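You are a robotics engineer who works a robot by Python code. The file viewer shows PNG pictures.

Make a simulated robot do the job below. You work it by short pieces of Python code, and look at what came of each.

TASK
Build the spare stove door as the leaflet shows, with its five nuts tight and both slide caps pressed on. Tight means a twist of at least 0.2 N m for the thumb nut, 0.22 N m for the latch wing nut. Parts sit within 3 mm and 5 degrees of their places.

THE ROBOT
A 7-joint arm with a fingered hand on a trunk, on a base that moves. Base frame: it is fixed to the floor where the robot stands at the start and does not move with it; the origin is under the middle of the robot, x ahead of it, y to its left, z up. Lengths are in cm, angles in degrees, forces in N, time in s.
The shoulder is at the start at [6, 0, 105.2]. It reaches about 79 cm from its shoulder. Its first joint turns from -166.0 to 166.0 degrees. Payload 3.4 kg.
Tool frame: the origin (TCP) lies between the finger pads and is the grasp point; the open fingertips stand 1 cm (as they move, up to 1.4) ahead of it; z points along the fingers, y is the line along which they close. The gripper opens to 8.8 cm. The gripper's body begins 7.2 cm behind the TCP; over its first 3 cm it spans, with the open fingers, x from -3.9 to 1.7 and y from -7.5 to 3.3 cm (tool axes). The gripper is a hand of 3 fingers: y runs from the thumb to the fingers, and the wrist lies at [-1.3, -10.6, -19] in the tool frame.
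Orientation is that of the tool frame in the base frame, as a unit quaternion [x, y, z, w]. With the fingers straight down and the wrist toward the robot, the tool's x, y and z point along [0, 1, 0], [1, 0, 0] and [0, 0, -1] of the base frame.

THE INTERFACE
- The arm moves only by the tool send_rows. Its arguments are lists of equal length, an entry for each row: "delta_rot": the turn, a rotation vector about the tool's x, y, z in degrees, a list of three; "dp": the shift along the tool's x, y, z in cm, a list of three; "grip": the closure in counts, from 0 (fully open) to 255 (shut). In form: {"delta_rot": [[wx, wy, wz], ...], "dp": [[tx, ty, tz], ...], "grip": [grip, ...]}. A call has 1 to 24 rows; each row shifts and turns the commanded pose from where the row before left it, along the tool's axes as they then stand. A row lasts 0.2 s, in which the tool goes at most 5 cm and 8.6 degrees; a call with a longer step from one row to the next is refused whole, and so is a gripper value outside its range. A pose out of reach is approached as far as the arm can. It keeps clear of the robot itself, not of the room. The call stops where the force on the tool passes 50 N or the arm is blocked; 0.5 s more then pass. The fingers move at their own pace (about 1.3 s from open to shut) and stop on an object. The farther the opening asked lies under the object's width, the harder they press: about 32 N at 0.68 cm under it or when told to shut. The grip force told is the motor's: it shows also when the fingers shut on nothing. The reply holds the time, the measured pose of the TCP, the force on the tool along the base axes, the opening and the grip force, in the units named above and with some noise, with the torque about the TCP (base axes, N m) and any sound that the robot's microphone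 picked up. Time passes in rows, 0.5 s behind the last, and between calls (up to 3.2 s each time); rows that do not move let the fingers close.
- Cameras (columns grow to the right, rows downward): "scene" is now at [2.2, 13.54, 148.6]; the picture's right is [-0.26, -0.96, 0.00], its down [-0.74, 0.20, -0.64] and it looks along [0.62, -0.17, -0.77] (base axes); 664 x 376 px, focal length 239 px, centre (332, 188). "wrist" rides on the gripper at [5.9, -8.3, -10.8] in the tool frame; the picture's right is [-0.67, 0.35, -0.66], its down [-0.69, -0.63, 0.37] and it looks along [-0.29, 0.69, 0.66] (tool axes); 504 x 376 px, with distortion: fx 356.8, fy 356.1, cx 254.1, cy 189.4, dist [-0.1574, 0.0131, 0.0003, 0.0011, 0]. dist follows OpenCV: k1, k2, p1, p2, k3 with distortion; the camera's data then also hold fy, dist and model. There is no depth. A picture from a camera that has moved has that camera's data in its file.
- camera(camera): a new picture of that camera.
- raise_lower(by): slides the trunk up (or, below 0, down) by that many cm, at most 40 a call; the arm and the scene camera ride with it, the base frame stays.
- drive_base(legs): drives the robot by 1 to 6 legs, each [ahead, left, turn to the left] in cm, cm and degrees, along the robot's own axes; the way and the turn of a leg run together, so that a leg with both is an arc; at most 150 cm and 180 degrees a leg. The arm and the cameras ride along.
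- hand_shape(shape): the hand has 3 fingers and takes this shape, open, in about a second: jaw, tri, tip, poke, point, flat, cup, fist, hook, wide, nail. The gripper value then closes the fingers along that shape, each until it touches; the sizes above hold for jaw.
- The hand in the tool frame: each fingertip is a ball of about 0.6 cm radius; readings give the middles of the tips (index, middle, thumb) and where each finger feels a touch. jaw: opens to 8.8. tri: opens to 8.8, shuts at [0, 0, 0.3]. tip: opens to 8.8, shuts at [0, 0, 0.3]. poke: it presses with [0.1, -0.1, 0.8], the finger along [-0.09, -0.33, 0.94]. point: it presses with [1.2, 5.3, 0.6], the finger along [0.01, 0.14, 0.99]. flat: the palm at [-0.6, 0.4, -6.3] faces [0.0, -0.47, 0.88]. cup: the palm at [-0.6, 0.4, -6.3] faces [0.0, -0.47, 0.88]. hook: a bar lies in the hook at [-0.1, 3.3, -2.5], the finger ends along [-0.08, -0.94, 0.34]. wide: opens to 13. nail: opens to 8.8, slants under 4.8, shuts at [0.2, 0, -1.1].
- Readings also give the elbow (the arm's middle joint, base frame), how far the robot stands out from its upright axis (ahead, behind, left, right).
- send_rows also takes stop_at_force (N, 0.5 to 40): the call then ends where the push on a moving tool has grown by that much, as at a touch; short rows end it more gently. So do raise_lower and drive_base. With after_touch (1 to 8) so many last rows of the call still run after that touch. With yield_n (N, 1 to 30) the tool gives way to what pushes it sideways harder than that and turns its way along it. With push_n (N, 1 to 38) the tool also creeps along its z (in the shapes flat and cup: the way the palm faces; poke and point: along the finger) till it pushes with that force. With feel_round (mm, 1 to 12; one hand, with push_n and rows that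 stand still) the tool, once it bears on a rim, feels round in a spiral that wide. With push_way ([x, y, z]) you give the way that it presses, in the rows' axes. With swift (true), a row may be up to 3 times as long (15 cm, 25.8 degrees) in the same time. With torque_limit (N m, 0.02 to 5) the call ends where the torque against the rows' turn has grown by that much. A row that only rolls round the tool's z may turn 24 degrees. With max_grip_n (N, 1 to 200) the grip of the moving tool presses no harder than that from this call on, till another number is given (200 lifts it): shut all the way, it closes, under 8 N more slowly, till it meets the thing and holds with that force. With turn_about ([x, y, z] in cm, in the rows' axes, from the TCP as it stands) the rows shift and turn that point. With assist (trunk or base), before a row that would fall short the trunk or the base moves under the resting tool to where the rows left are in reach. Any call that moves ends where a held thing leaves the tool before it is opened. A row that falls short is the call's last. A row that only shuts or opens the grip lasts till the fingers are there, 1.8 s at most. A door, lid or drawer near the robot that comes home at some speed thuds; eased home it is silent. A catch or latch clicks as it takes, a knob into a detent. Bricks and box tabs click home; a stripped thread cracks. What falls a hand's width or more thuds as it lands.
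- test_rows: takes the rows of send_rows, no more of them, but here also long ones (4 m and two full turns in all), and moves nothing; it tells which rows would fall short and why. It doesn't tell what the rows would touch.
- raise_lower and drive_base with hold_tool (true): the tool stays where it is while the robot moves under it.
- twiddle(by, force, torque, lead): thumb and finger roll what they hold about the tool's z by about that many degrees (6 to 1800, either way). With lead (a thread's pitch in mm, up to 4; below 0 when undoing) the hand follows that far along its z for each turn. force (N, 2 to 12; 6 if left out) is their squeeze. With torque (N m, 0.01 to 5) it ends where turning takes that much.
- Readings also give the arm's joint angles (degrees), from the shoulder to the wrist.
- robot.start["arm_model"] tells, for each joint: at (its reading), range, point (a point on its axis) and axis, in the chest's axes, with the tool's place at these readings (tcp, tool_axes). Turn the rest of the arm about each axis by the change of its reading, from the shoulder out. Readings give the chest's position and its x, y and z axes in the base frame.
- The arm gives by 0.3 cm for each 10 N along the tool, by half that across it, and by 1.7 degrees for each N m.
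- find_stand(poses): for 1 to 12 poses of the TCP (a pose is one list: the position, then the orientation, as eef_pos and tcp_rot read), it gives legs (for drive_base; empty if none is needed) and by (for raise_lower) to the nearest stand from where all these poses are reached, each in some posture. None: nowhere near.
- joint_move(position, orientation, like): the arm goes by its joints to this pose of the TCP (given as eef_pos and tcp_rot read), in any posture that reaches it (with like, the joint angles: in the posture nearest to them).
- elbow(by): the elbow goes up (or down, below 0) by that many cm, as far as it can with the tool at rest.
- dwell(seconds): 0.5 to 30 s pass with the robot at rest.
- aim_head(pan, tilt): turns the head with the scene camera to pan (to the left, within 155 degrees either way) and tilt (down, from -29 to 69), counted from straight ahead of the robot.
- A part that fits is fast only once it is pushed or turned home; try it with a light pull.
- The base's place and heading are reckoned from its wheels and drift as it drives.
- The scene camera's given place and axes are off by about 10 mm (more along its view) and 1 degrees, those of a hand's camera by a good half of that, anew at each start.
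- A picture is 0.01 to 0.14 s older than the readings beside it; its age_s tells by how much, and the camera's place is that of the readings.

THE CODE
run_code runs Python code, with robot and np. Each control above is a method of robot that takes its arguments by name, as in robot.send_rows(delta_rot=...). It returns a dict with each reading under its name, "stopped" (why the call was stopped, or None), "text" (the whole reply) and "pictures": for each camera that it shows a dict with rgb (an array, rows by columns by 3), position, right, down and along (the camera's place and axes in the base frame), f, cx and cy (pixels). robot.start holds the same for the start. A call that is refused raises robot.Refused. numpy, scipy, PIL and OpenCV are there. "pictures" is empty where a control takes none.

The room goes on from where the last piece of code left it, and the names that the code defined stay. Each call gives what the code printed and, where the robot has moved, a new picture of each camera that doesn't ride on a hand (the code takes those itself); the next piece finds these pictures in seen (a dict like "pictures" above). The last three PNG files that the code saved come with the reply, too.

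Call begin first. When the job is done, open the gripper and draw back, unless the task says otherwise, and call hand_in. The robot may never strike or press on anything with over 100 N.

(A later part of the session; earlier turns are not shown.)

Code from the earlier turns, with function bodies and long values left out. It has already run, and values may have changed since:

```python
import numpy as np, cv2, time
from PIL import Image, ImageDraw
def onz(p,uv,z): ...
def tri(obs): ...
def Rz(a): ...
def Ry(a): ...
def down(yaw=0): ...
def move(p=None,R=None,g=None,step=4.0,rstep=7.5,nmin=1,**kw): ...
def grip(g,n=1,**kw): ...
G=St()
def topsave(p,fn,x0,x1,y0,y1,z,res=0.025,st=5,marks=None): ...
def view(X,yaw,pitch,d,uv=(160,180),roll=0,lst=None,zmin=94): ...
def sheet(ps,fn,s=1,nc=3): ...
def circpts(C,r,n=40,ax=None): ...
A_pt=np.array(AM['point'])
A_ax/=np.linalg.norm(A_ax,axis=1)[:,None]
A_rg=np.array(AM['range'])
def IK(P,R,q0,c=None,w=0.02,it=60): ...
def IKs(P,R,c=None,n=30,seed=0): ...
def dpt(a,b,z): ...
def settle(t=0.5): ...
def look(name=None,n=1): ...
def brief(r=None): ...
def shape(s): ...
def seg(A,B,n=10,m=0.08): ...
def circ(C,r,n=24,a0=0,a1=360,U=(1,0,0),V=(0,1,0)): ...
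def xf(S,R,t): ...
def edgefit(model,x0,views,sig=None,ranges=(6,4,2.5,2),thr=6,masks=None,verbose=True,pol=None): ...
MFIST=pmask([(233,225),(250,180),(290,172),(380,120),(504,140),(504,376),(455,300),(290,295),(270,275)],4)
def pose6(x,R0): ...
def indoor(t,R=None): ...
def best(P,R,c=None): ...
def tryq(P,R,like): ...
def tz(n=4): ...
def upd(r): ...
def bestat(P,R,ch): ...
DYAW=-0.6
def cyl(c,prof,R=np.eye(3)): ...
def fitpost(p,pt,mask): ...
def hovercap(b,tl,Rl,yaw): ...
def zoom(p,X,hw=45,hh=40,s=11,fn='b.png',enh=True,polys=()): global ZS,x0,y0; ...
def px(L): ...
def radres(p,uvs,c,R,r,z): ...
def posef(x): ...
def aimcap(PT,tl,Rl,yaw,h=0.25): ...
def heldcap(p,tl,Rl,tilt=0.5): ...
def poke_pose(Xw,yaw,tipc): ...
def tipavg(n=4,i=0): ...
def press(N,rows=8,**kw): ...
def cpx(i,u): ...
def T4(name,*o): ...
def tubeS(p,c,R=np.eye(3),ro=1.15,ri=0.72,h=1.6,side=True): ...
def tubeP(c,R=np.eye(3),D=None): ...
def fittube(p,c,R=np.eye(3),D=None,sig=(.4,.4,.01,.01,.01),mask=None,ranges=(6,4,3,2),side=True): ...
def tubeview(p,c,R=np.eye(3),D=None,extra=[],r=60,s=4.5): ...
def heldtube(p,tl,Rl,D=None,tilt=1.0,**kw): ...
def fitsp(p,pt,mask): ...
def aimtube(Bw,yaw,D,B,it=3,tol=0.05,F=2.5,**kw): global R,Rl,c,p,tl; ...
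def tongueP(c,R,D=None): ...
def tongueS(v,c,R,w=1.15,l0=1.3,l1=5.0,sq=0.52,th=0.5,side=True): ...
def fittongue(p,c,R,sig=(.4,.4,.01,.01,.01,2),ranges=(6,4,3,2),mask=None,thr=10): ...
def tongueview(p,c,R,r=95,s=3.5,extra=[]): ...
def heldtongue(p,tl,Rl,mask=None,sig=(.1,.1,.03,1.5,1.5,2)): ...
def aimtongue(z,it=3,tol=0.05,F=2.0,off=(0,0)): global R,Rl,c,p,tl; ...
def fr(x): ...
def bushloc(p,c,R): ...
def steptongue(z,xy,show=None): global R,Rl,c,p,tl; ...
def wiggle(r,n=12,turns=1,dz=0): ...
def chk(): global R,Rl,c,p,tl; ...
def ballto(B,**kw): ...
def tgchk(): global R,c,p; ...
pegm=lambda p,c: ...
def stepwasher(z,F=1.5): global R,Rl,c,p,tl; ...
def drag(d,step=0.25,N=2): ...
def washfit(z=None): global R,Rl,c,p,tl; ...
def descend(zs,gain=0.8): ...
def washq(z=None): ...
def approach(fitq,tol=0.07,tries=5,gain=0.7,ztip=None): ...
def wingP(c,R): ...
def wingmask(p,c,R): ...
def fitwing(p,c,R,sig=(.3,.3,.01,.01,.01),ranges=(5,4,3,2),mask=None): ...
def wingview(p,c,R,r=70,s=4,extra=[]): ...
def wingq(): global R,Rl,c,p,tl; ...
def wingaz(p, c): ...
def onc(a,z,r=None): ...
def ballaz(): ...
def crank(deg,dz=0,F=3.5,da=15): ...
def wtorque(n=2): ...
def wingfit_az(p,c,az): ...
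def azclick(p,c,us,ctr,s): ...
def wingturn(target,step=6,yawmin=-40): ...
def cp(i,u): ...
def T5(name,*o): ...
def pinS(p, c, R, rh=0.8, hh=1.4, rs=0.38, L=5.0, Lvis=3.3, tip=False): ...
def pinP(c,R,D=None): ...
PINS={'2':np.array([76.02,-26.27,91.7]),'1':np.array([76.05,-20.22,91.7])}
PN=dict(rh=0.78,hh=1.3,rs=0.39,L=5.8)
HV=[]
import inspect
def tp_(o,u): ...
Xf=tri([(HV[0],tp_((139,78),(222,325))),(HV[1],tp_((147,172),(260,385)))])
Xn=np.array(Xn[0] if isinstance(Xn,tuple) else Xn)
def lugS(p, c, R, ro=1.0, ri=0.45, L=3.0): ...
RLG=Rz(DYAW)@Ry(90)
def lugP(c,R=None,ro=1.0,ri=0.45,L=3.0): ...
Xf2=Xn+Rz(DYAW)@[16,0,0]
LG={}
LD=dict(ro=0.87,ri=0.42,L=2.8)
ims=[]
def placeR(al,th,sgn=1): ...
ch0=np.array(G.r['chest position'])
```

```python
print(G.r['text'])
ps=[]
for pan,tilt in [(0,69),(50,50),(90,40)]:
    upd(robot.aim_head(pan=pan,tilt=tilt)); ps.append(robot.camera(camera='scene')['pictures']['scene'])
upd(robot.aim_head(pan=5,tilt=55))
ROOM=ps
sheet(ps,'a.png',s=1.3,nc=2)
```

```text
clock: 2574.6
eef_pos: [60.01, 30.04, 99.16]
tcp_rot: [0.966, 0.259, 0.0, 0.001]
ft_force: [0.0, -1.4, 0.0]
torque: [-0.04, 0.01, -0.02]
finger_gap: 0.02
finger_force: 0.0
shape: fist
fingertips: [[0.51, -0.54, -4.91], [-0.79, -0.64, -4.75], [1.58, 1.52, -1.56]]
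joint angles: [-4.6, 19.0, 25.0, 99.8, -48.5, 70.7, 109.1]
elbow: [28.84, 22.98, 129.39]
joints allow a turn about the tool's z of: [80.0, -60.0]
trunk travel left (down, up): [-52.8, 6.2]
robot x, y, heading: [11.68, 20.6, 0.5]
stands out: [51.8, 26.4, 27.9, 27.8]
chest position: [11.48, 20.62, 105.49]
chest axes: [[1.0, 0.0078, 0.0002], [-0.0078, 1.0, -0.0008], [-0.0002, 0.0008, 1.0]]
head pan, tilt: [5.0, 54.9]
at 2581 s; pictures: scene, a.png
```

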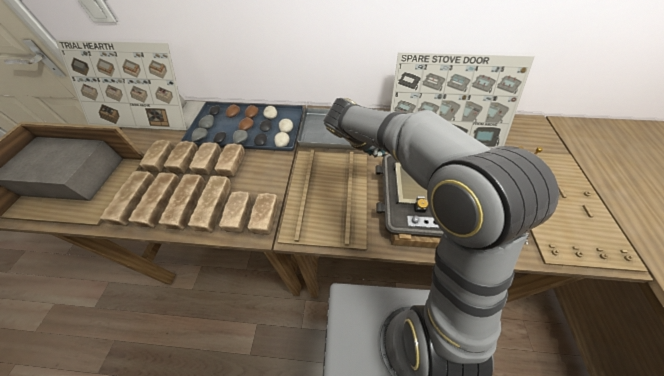

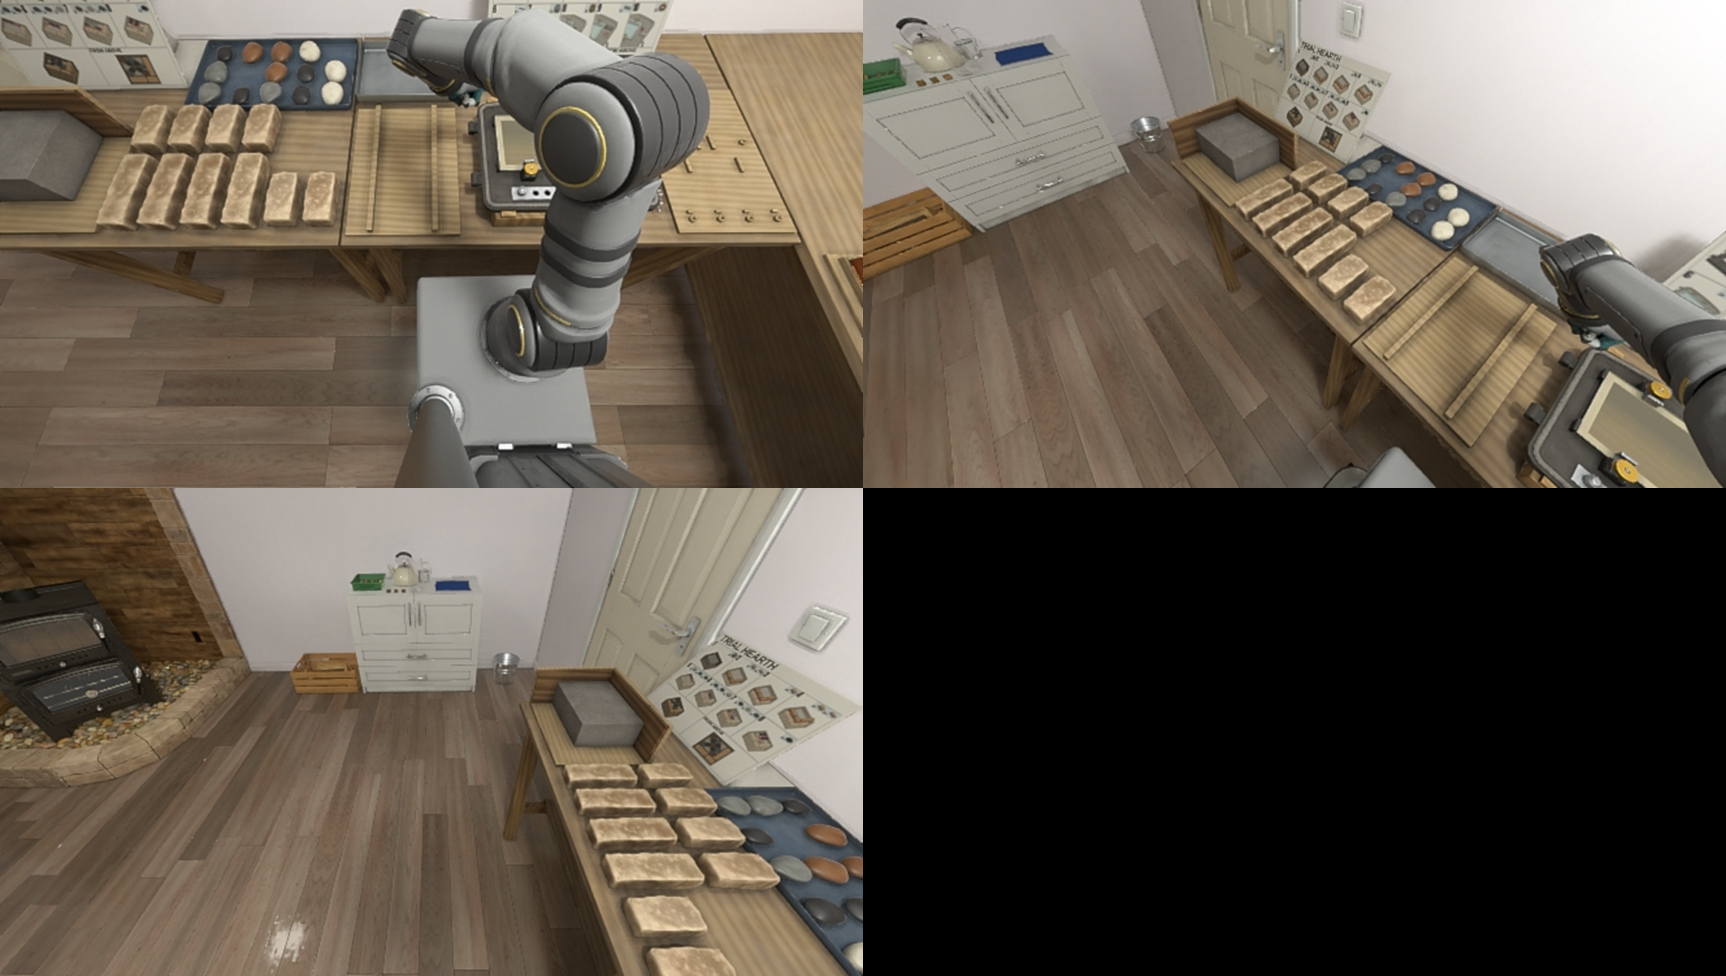

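```python
p=ROOM[0]
for z in (74,76.8,79): print(z,onz(p,np.array([422,277])/1.3,z),onz(p,np.array([535,276])/1.3,z))
print('bench edge',onz(p,np.array([345,240])/1.3,85),onz(p,np.array([520,238])/1.3,85))
print('leg foot',onz(p,np.array([400,302])/1.3,0),onz(p,np.array([378,300])/1.3,0))
Image.fromarray(p['rgb']).crop((230,150,630,376)).resize((1600,904),Image.BICUBIC).point(lambda v:255*(v/255)**0.6).save('a.png')
Image.fromarray(HV[4]['rgb']).crop((240,0,504,376)).resize((792,1128),Image.BICUBIC).point(lambda v:255*(v/255)**0.6).save('b.png')
for al in (20,30):
  for th in (55,70):
    R=placeR(al,th); P=LG['f']+[5.8,0,0]
    print(al,th,[(dx,dy,(bestat(P,R,ch0+[dx,dy,0]) or [None])[0]) for dx,dy in [(3,6),(6,6),(9,6),(12,6)]])
```

```text
74 [31.29 38.91 74.  ] [31.75 11.69 74.  ]
76.8 [30.53 38.81 76.8 ] [30.96 12.65 76.8 ]
79 [29.93 38.74 79.  ] [30.35 13.4  79.  ]
bench edge [36.31 55.13 85.  ] [37.06 17.72 85.  ]
leg foot [39.22 51.5   0.  ] [40.09 61.95  0.  ]
20 55 [(3, 6, None), (6, 6, 21), (9, 6, 29), (12, 6, 35)]
20 70 [(3, 6, None), (6, 6, 15), (9, 6, 26), (12, 6, 32)]
30 55 [(3, 6, None), (6, 6, None), (9, 6, 16), (12, 6, 24)]
30 70 [(3, 6, None), (6, 6, None), (9, 6, 12), (12, 6, 21)]
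at 2581 s; pictures: a.png, b.png
```

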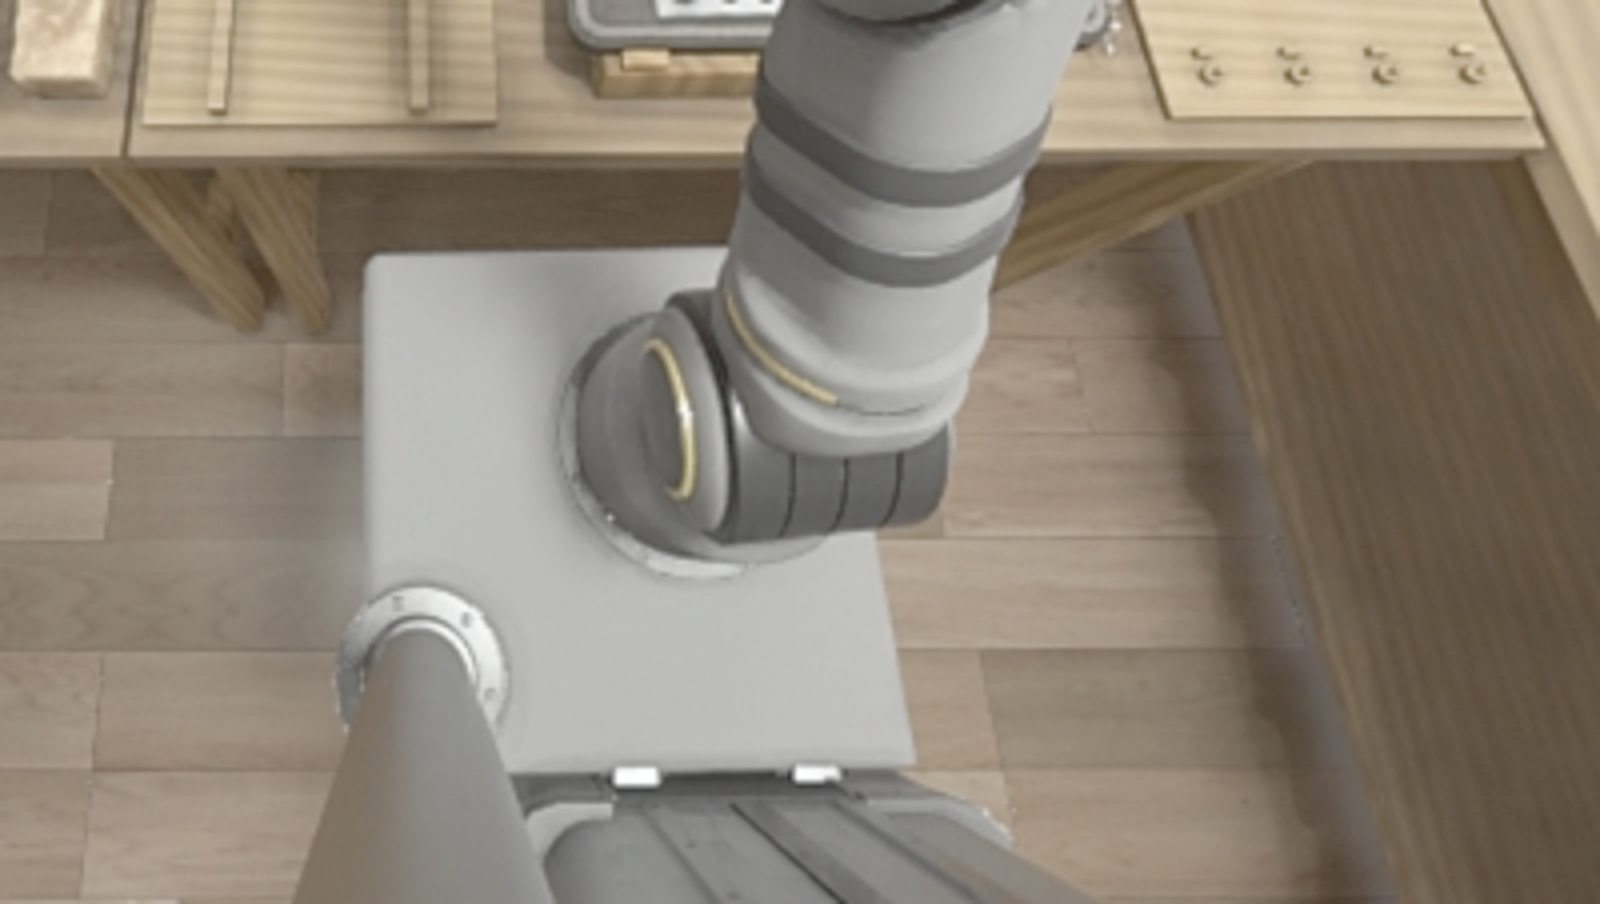

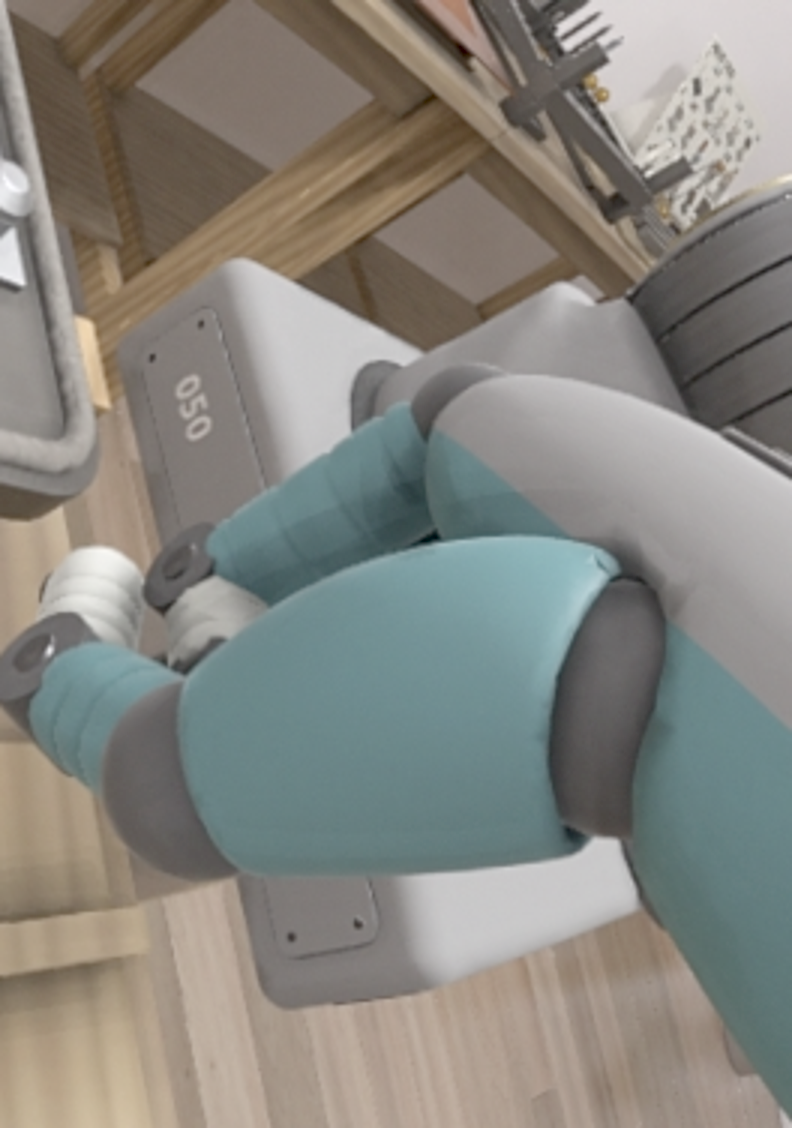

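```python
def pickR(al,psi):
    a,s=np.radians([al,psi]); h=np.array([np.cos(s),np.sin(s),0]); d=np.array([0,0,-1.])
    z=np.cos(a)*h+np.sin(a)*d; x=np.cos(a)*d-np.sin(a)*h
    return np.c_[x,np.cross(z,x),z]
CAMT=np.array([6.3,-8.3,-10.5]); WR=np.array([-1.3,-10.6,-19])
chp=np.array([11.5,-10.5,105.4])
for k in '12':
  for al in (22,33):
    for psi in (-50,-30,-10,10):
        R=pickR(al,psi); P=np.array(PINS[k])-[0,0,0.65]
        print(k,al,psi,'cam',(P+R@CAMT).round(1),'wrist',(P+R@WR).round(1),bestat(P,R,chp))
move([52,24,106],down(-30))
r=upd(robot.drive_base(legs=[[0,-31,0]])); print(r['text'])
```

```text
1 22 -50 cam [ 61.9 -16.3  89.1] wrist [ 56.9 -13.9  99.4] (41, array([  1.,  40.,  -5., 106.,   8., -39., -77.]), array([ 37.,  20., 123.]))
1 22 -30 cam [ 61.4 -21.4  89.1] wrist [ 55.9 -20.8  99.4] (41, array([ 18.,  40.,   2., 106., -35., -42., -58.]), array([ 36.,  15., 123.]))
1 22 -10 cam [ 62.7 -26.3  89.1] wrist [ 57.3 -27.7  99.4] (52, array([ 19.,  46.,  -6.,  95., -69., -56., -36.]), array([ 37.,  14., 121.]))
1 22 10 cam [ 65.6 -30.5  89.1] wrist [ 61.  -33.6  99.4] (44, array([ 26.,  56.,  -4.,  75., -93., -71., -25.]), array([ 39.,  10., 117.]))
1 33 -50 cam [ 61.8 -16.2  91.5] wrist [ 58.1 -15.4 102.5] (44, array([  5.,  37.,  -3., 103.,   1., -25., -68.]), array([ 36.,  19., 124.]))
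1 33 -30 cam [ 61.3 -21.3  91.5] wrist [ 57.6 -21.8 102.5] (46, array([ 16.,  38.,  -1., 101., -52., -32., -33.]), array([ 36.,  16., 124.]))
1 33 -10 cam [ 62.6 -26.3  91.5] wrist [ 59.2 -28.  102.5] (57, array([ 19.,  44.,  -6.,  90., -83., -50., -16.]), array([ 37.,  14., 122.]))
1 33 10 cam [ 65.4 -30.5  91.5] wrist [ 62.9 -33.3 102.5] (49, array([  28.,   55.,    1.,   70., -107.,  -66.,   -8.]), array([ 38.,  10., 118.]))
2 22 -50 cam [ 61.9 -22.3  89.1] wrist [ 56.9 -20.   99.4] (43, array([ 17.,  41.,   4., 104.,  -4., -37., -77.]), array([ 37.,  15., 123.]))
2 22 -30 cam [ 61.4 -27.4  89.1] wrist [ 55.9 -26.9  99.4] (47, array([ 24.,  43.,   0., 100., -48., -44., -49.]), array([ 36.,  13., 122.]))
2 22 -10 cam [ 62.7 -32.3  89.1] wrist [ 57.3 -33.7  99.4] (59, array([ 32.,  50.,   1.,  86., -80., -56., -31.]), array([ 37.,   9., 120.]))
2 22 10 cam [ 65.5 -36.5  89.1] wrist [ 61.  -39.7  99.4] (41, array([  35.,   63.,    1.,   61., -102.,  -74.,  -18.]), array([ 38.,   7., 114.]))
2 33 -50 cam [ 61.8 -22.2  91.5] wrist [ 58.1 -21.4 102.5] (47, array([ 16.,  39.,   1., 100., -16., -24., -58.]), array([ 36.,  16., 124.]))
2 33 -30 cam [ 61.3 -27.3  91.5] wrist [ 57.5 -27.8 102.5] (52, array([ 25.,  41.,   1.,  95., -66., -35., -25.]), array([ 36.,  13., 123.]))
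2 33 -10 cam [ 62.5 -32.3  91.5] wrist [ 59.2 -34.1 102.5] (64, array([ 33.,  49.,   4.,  81., -96., -51., -11.]), array([ 36.,   9., 120.]))
2 33 10 cam [ 65.4 -36.6  91.5] wrist [ 62.9 -39.4 102.5] (40, array([  32.,   63.,   -3.,   56., -108.,  -75.,   -3.]), array([ 39.,   8., 114.]))
(chest moved) [  0.11 -30.92  -0.  ]
clock: 2584.7
eef_pos: [51.76, -6.86, 105.8]
tcp_rot: [0.866, 0.5, 0.004, 0.002]
ft_force: [-0.9, -0.3, 0.5]
torque: [-0.01, -0.01, 0.02]
finger_gap: 0.02
finger_force: 0.0
shape: fist
fingertips: [[0.51, -0.54, -4.91], [-0.79, -0.64, -4.75], [1.58, 1.52, -1.56]]
joint angles: [1.5, -19.7, 15.1, 127.2, -27.8, 47.3, 59.2]
elbow: [11.96, -9.56, 131.26]
trunk travel left (down, up): [-52.8, 6.2]
robot x, y, heading: [11.35, -10.1, 0.6]
stands out: [43.7, 26.6, 27.1, 27.1]
chest position: [11.62, -10.27, 105.48]
chest axes: [[1.0, 0.0085, 0.0007], [-0.0085, 1.0, -0.0013], [-0.0007, 0.0013, 1.0]]
head pan, tilt: [4.9, 55.1]
at 2585 s; pictures: scene
```

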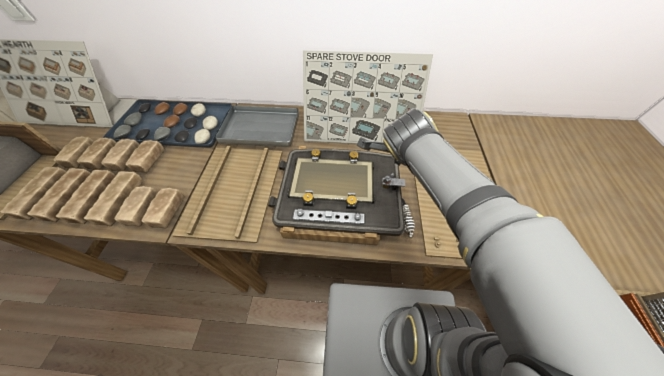

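```python
PV2=[]
M=np.array([76.0,-23.2,90.5])
view(np.array([64,-26,86.]),0,0,27,lst=PV2,zmin=96)
view(M,0,-15,17,lst=PV2,zmin=96)
view(M,-50,0,17,lst=PV2,zmin=96)
view(M,45,-5,17,lst=PV2,zmin=96)
view(np.array([64,-26,86.]),-40,0,27,lst=PV2,zmin=96)
sheet(PV2,'a.png',nc=3)
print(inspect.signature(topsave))
```

```text
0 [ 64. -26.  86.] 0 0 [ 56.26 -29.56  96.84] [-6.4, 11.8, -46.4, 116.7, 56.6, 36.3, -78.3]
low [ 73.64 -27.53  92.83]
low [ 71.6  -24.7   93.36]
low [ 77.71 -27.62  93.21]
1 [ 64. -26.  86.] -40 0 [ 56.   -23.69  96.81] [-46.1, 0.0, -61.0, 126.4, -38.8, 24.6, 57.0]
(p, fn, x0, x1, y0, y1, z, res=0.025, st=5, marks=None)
at 2589 s; pictures: scene, a.png
```

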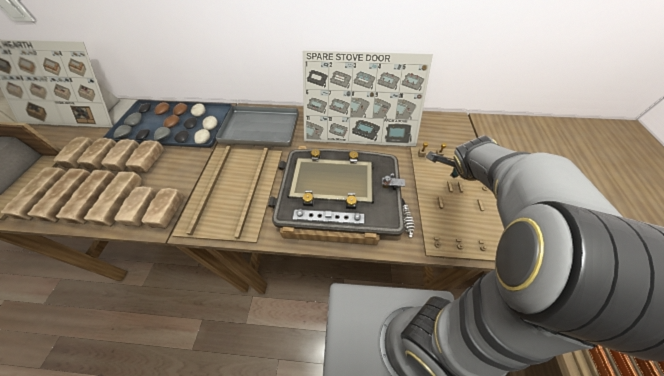

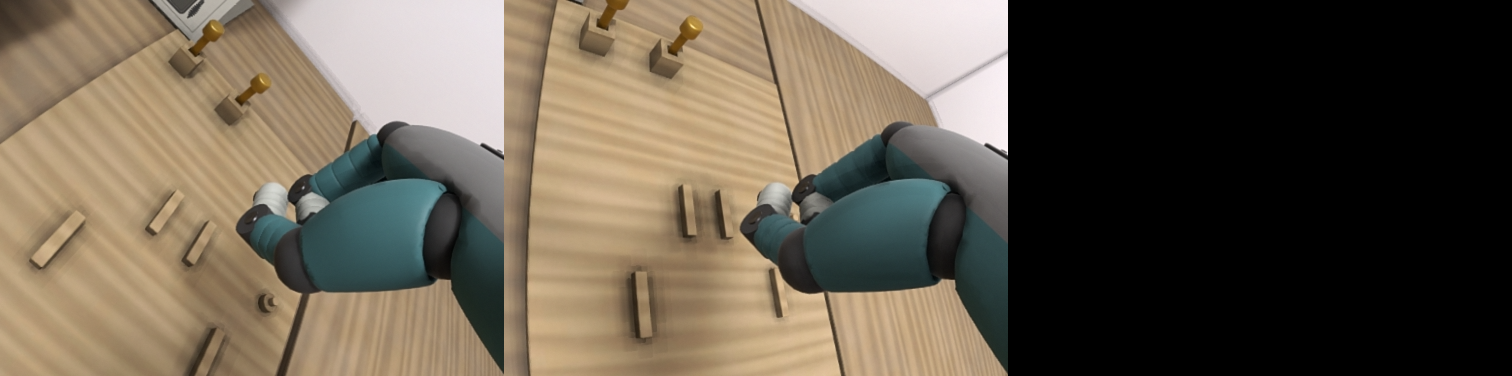

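```python
view(M,-40,-10,21,lst=PV2,zmin=95)
view(M,0,-15,21,lst=PV2,zmin=95)
view(M,45,-10,21,lst=PV2,zmin=95)
print(PN)
def fitpin(views,c0,masks=None,sig=(0.5,0.5,0.3,3,3,0.01)):
    c0=np.array(c0,float)
    m=lambda x,k: pinS(views[k],c0+x[:3],pose6(x,np.eye(3)),rh=PN['rh'],hh=PN['hh'],rs=PN['rs'],Lvis=3.3)
    x=edgefit(m,np.zeros(6),views,sig=sig,ranges=(6,4,2.5,2),thr=8,masks=masks or [MFIST]*len(views))
    return c0+x[:3],pose6(x,np.eye(3))
ims=[]; PINN={}
for k in '12':
    c,R=fitpin(PV2[2:],PINS[k]); PINN[k]=(c,R); print(k,c,R[:,2])
    for p in PV2[2:]: ims.append(zoom(p,c-[0,0,2.2],hw=50,hh=50,s=5,fn=None,enh=False,polys=pinP(c,R)))
sheet(ims,'b.png',nc=3)
topsave(PV2[0],'a.png',50,82,-42,-12,86.3,res=0.035)
```

```text
2 [ 76.  -23.2  90.5] -40 -10 [ 69.37 -23.19  95.93] [-32.1, 32.2, -49.1, 102.0, -8.3, 15.9, 44.2]
3 [ 76.  -23.2  90.5] 0 -15 [ 70.66 -27.08  95.23] [65.7, 38.6, 50.8, 99.4, -21.2, 7.2, -14.6]
4 [ 76.  -23.2  90.5] 45 -10 [ 75.23 -29.49  95.66] [40.2, 80.3, 72.1, 15.8, -25.6, 78.3, -72.2]
{'rh': 0.78, 'hh': 1.3, 'rs': 0.39, 'L': 5.8}
fit [-0.19, 0.29, 0.05, -0.1, 0.42, 0.0] n 144 med 0.34 inl 132
1 [ 75.86 -19.93  91.75] [0.01 0.   1.  ]
fit [-0.19, 0.27, 0.04, -0.2, -0.19, 0.0] n 144 med 0.26 inl 133
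2 [ 75.83 -26.    91.74] [-0.  0.  1.]
at 2597 s; pictures: scene, b.png, a.png
```

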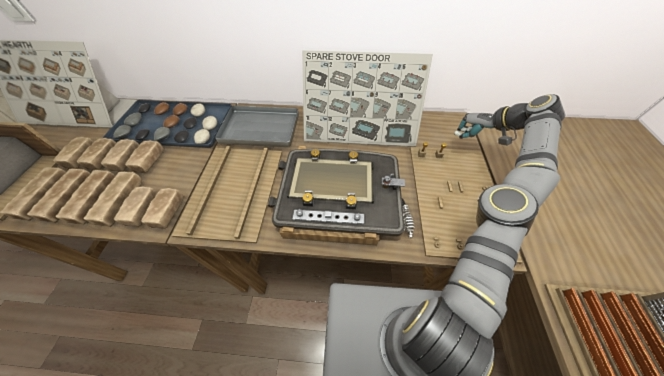

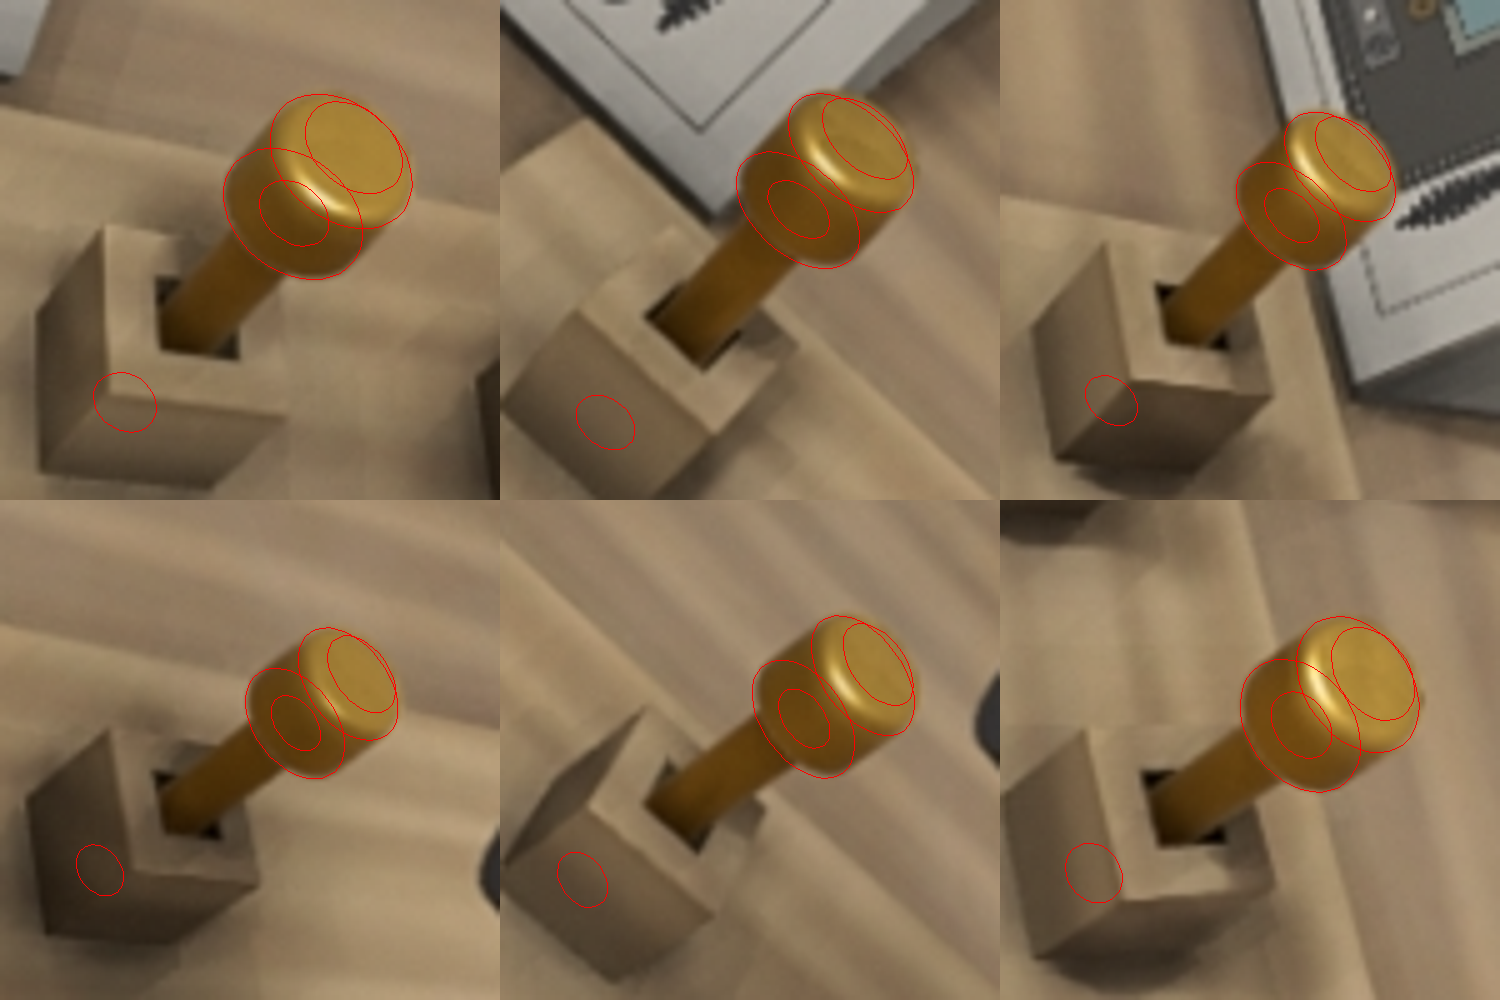

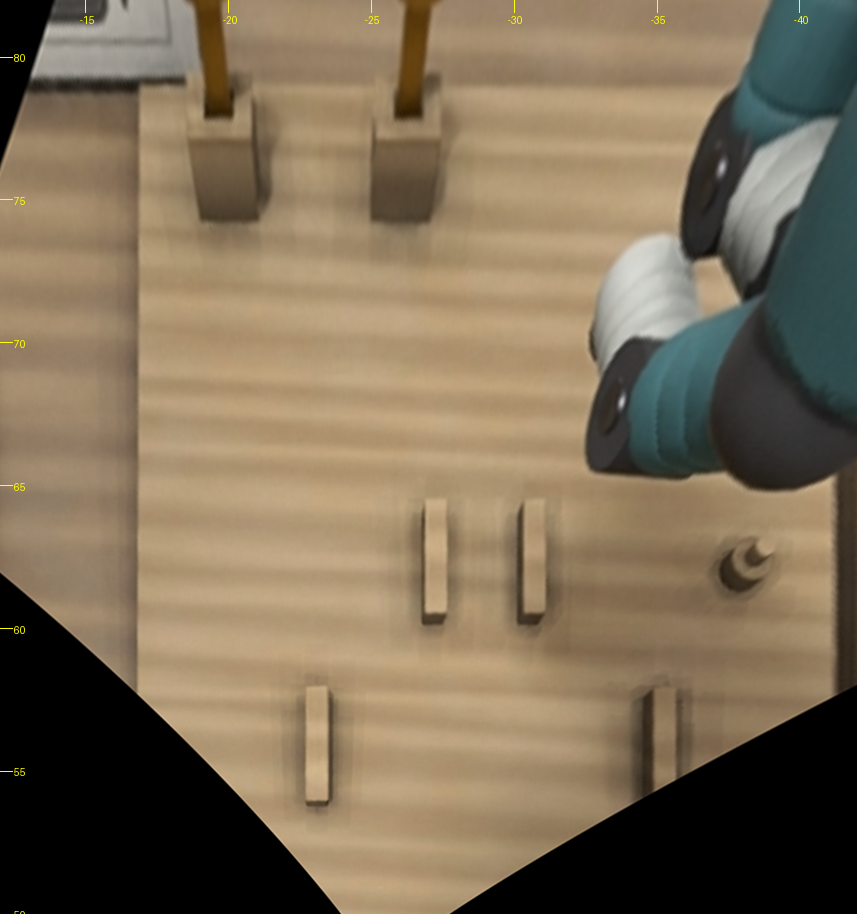

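```python
upd(robot.aim_head(pan=-35,tilt=35))
ps=robot.camera(camera='scene')['pictures']['scene']
Cw=G.p+G.R@CAMT; print(Cw,ps['position'],np.linalg.norm(Cw-ps['position']))
zoom(ps,Cw,hw=50,hh=40,s=12,fn='a.png',enh=False,polys=[circpts(Cw,2.0)])
move([55,-15,108],down(0))
ok=tryq([52,-18,106],pickR(33,-30),[20,30,0,110,-55,-35,-30])
print(G.q)
ps=robot.camera(camera='scene')['pictures']['scene']
Cw=G.p+G.R@CAMT; print(Cw,ps['position'],np.linalg.norm(Cw-ps['position']))
zoom(ps,Cw,hw=50,hh=40,s=12,fn='b.png',enh=False,polys=[circpts(Cw,2.0)])
```

```text
[ 63.69 -32.08 104.54] [ 13.82  -0.3  151.41] 75.45626998557779
want [ 32. -32.   1. 144. -96. -38.   7.] 6.09
refused it found no way there; nothing moved
[133.9  25.5 132.7 120.4 -24.9  41.1   9. ]
[ 46.55  -8.87 118.28] [ 13.72  -0.25 151.44] 47.44597450020748
at 2601 s; pictures: scene, a.png, b.png
```

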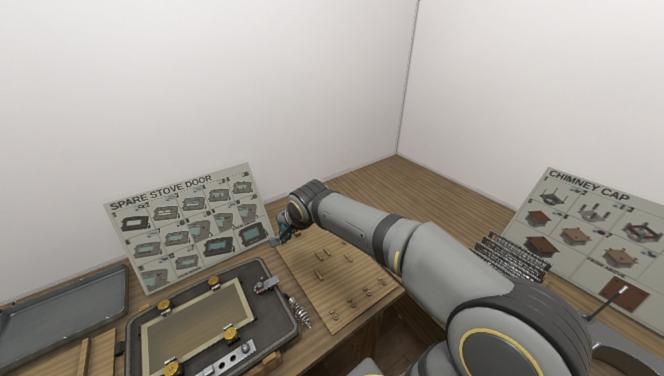

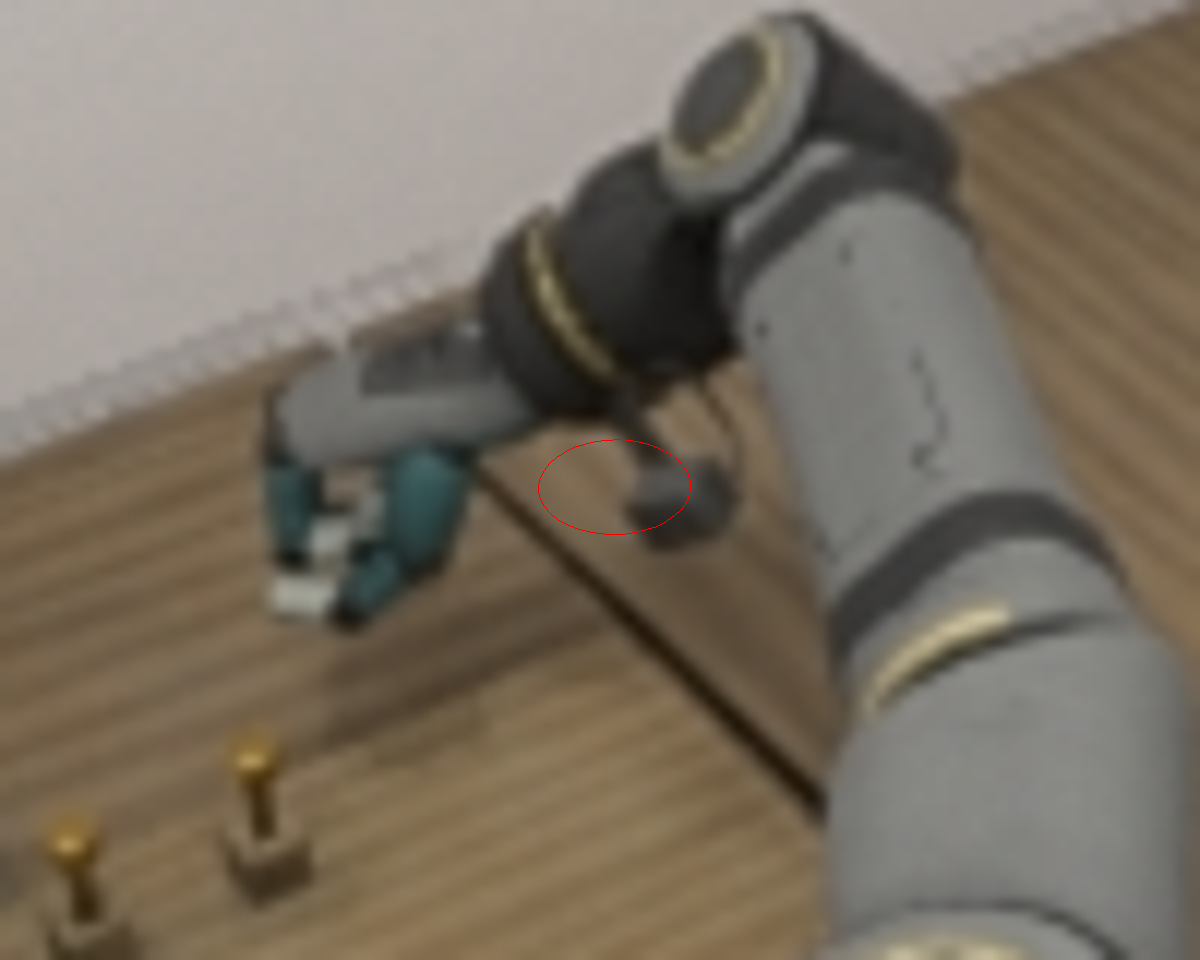

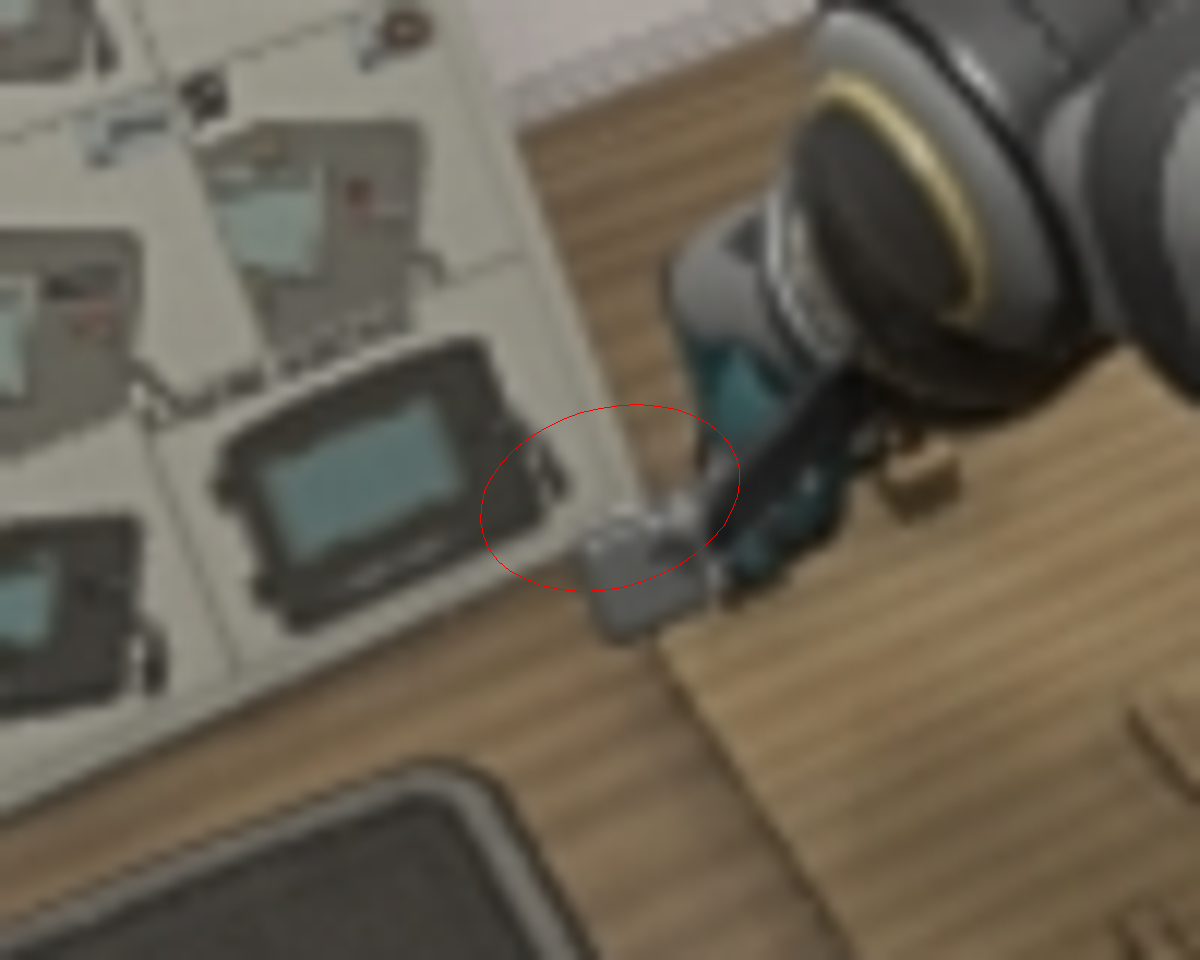

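```python
print(best([60,-15,110],down(0)))
b=IKs(np.array([60,-15,110.]),down(0),n=20)
for o in b[:6]: print(round(o[0]),o[1].round(0))
r=move([60,-15,110],down(0)); print(G.q)
tryq([60,-15,110],down(0),[0,10,0,105,0,40,0]); print(G.q)
```

```text
(41, array([ 17.,  -5.,   5., 106.,  10.,  43., -16.]), array([ 19., -10., 132.]))
41 [ 16.  -5.   5. 106.  10.  43. -16.]
41 [ 17.  -5.   5. 106.  10.  43. -16.]
41 [ 20.  -5.   8. 106.  11.  43. -17.]
41 [ 24.  -5.  12. 106.  11.  43. -17.]
41 [ -6.  -5. -16. 106.   7.  42. -14.]
41 [ 28.  -5.  16. 106.  12.  43. -17.]
[118.   13.  114.7 105.4 -11.7  43.9   0. ]
want [  4.  -5.  -7. 106.   8.  42. -15.] 0.0
p [ 60.11 -15.05 109.93] | ft_force: [-0.1, 0.0, 0.0] | torque: [0.02, -0.02, 0.0] | finger_gap: 0.02 | finger_force: 0.0 | fingertips: [[0.51, -0.54, -4.91], [-0.79, -0.64, -4.75], [1.58, 1.52, -1.56]] | joint angles: [13.6, -4.7, 2.2, 106.1, 10.1, 42.5, -16.1]
[ 13.6  -4.7   2.2 106.1  10.1  42.5 -16.1]
at 2606 s; pictures: scene
```

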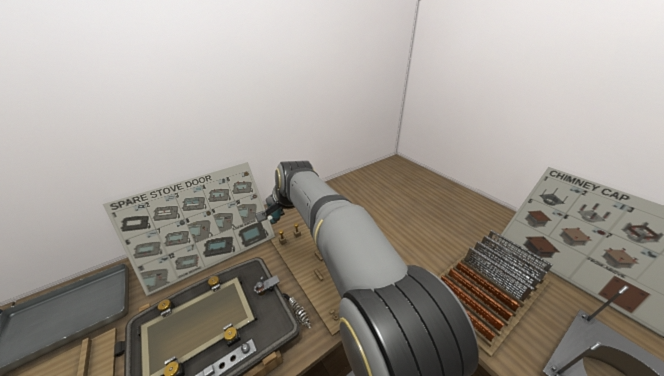

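```python
upd(robot.aim_head(pan=-10,tilt=50))
shape('tip')
for g_ in (150,170,200):
    r=grip(g_); print(g_,r['finger_gap'],r['fingertips'])
grip(150)
AL=30; PSI=-25
RP=pickR(AL,PSI)
cH=PINN['1'][0]-[0,0,0.68]
Ph=cH-RP@[0,0,3.5]+[0,0,8]
print(Ph,best(Ph,RP))
tryq(Ph,RP,[18,30,0,110,-40,-35,-45]); print(G.q)
p=look('a.png')
```

```text
150 3.69 [[-0.08, 2.42, 0.34], [-0.75, -0.34, -3.98], [-0.01, -2.46, 0.28]]
170 2.68 [[0.09, 2.06, 0.33], [-0.75, -0.34, -3.98], [-0.07, -2.08, 0.33]]
200 1.66 [[0.1, 1.44, 0.46], [-0.75, -0.34, -3.98], [-0.05, -1.6, 0.34]]
[ 73.11 -18.65 100.82] (38, array([ 14.,  20.,  -4., 109., -69., -33., -18.]), array([ 30., -13., 129.]))
want [ 19.  20.   1. 109. -70. -32. -19.] 0.0
p [ 73.16 -18.7  100.72] | ft_force: [-1.4, -0.1, 0.2] | torque: [0.01, -0.01, 0.01] | finger_gap: 3.41 | finger_force: 0.0 | fingertips: [[0.04, 2.4, 0.36], [-0.81, -0.29, -4.03], [0.09, -2.5, 0.34]] | joint angles: [18.4, 20.6, 0.9, 109.5, -68.8, -32.2, -20.1]
[ 18.4  20.6   0.9 109.5 -68.8 -32.2 -20.1]
at 2616 s; pictures: scene
```

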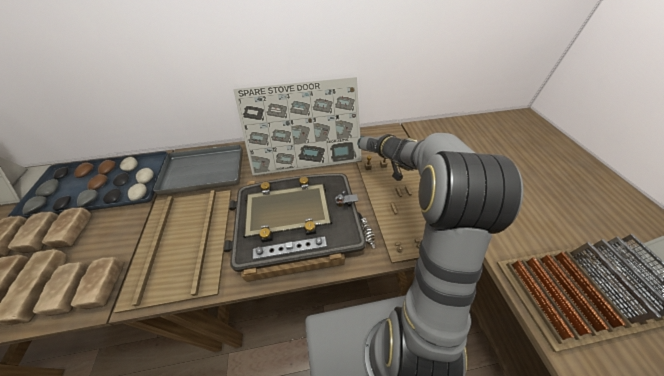

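```python
ZT=0.33
Pg=cH-RP@[0,0,ZT]
r=move(Pg-RP@[0,0,3.0]+[0,0,2],RP,step=2); 
r=move(Pg-RP@[0,0,3.0],RP,step=1,stop_at_force=4); brief(r); settle()
p=look(n=2)
print('cam',p['position'])
Image.fromarray(p['rgb']).resize((1008,752),Image.LANCZOS).save('a.png')
zoom(p,PINN['1'][0]-[0,0,2.2],hw=80,hh=80,s=6,fn='b.png',enh=False,polys=pinP(*PINN['1']));
```

```text
p [ 73.22 -18.83  92.61] | ft_force: [0.3, -0.5, 0.0] | torque: [0.01, -0.01, -0.01] | finger_gap: 3.41 | finger_force: 0.1 | fingertips: [[0.04, 2.4, 0.36], [-0.81, -0.29, -4.03], [0.09, -2.5, 0.34]] | joint angles: [17.5, 32.2, -0.4, 110.0, -54.7, -38.4, -37.7] | joints allow a turn about the tool's z of: [360.0, -240.0]
cam [ 58.59 -21.21  92.41]
at 2619 s; pictures: scene, a.png, b.png
```

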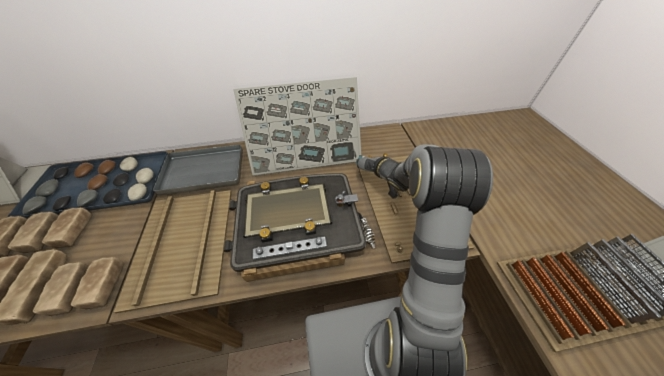

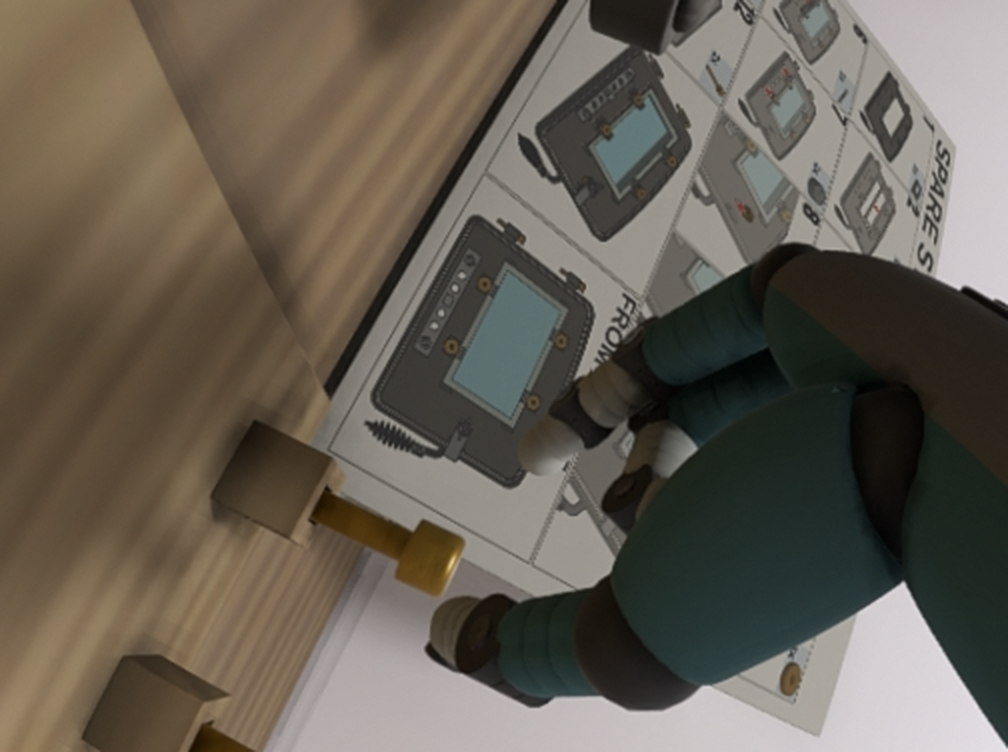

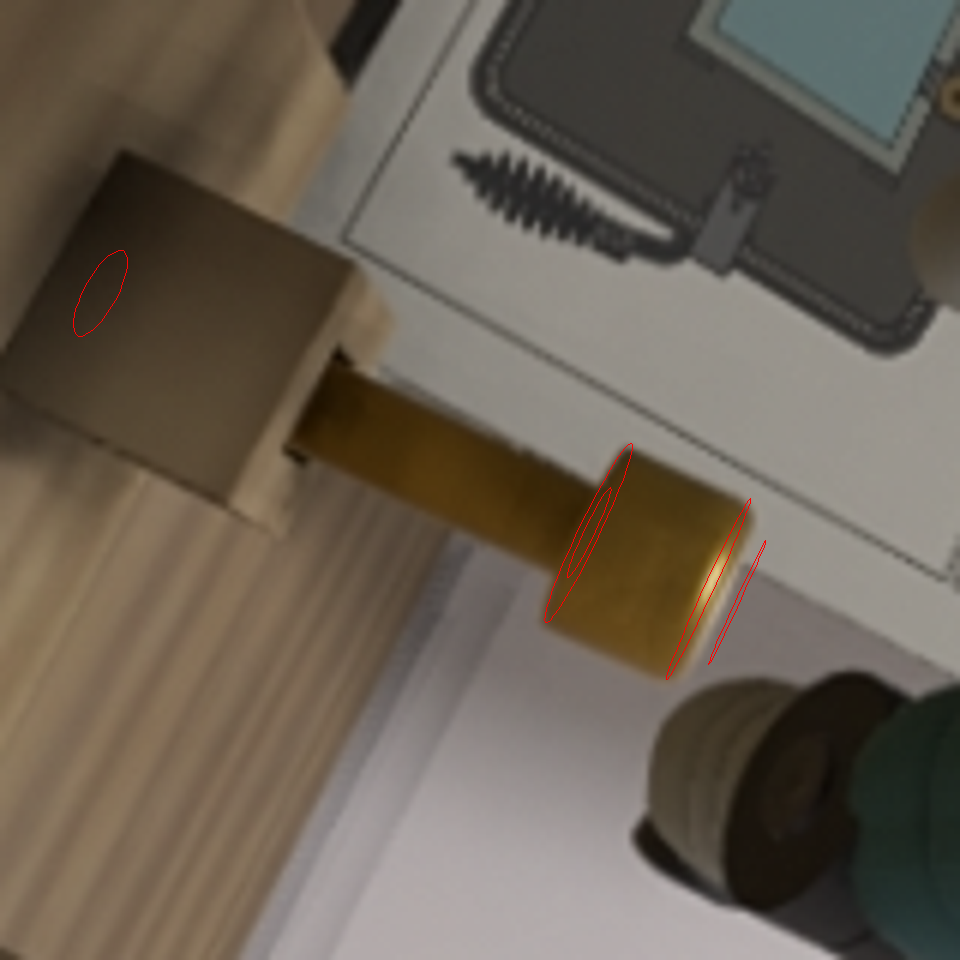

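```python
PK0=p
im=Image.fromarray(p['rgb'])
a=im.crop((175,95,315,255)).rotate(60,Image.BICUBIC,expand=True); a=a.resize((a.width*6,a.height*6),Image.BICUBIC).point(lambda v:255*(v/255)**0.6); a.save('a.png')
b=im.crop((250,10,380,130)).rotate(60,Image.BICUBIC,expand=True); b=b.resize((b.width*6,b.height*6),Image.BICUBIC).point(lambda v:255*(v/255)**0.6); b.save('b.png')
```

```text
at 2619 s; pictures: a.png, b.png
```

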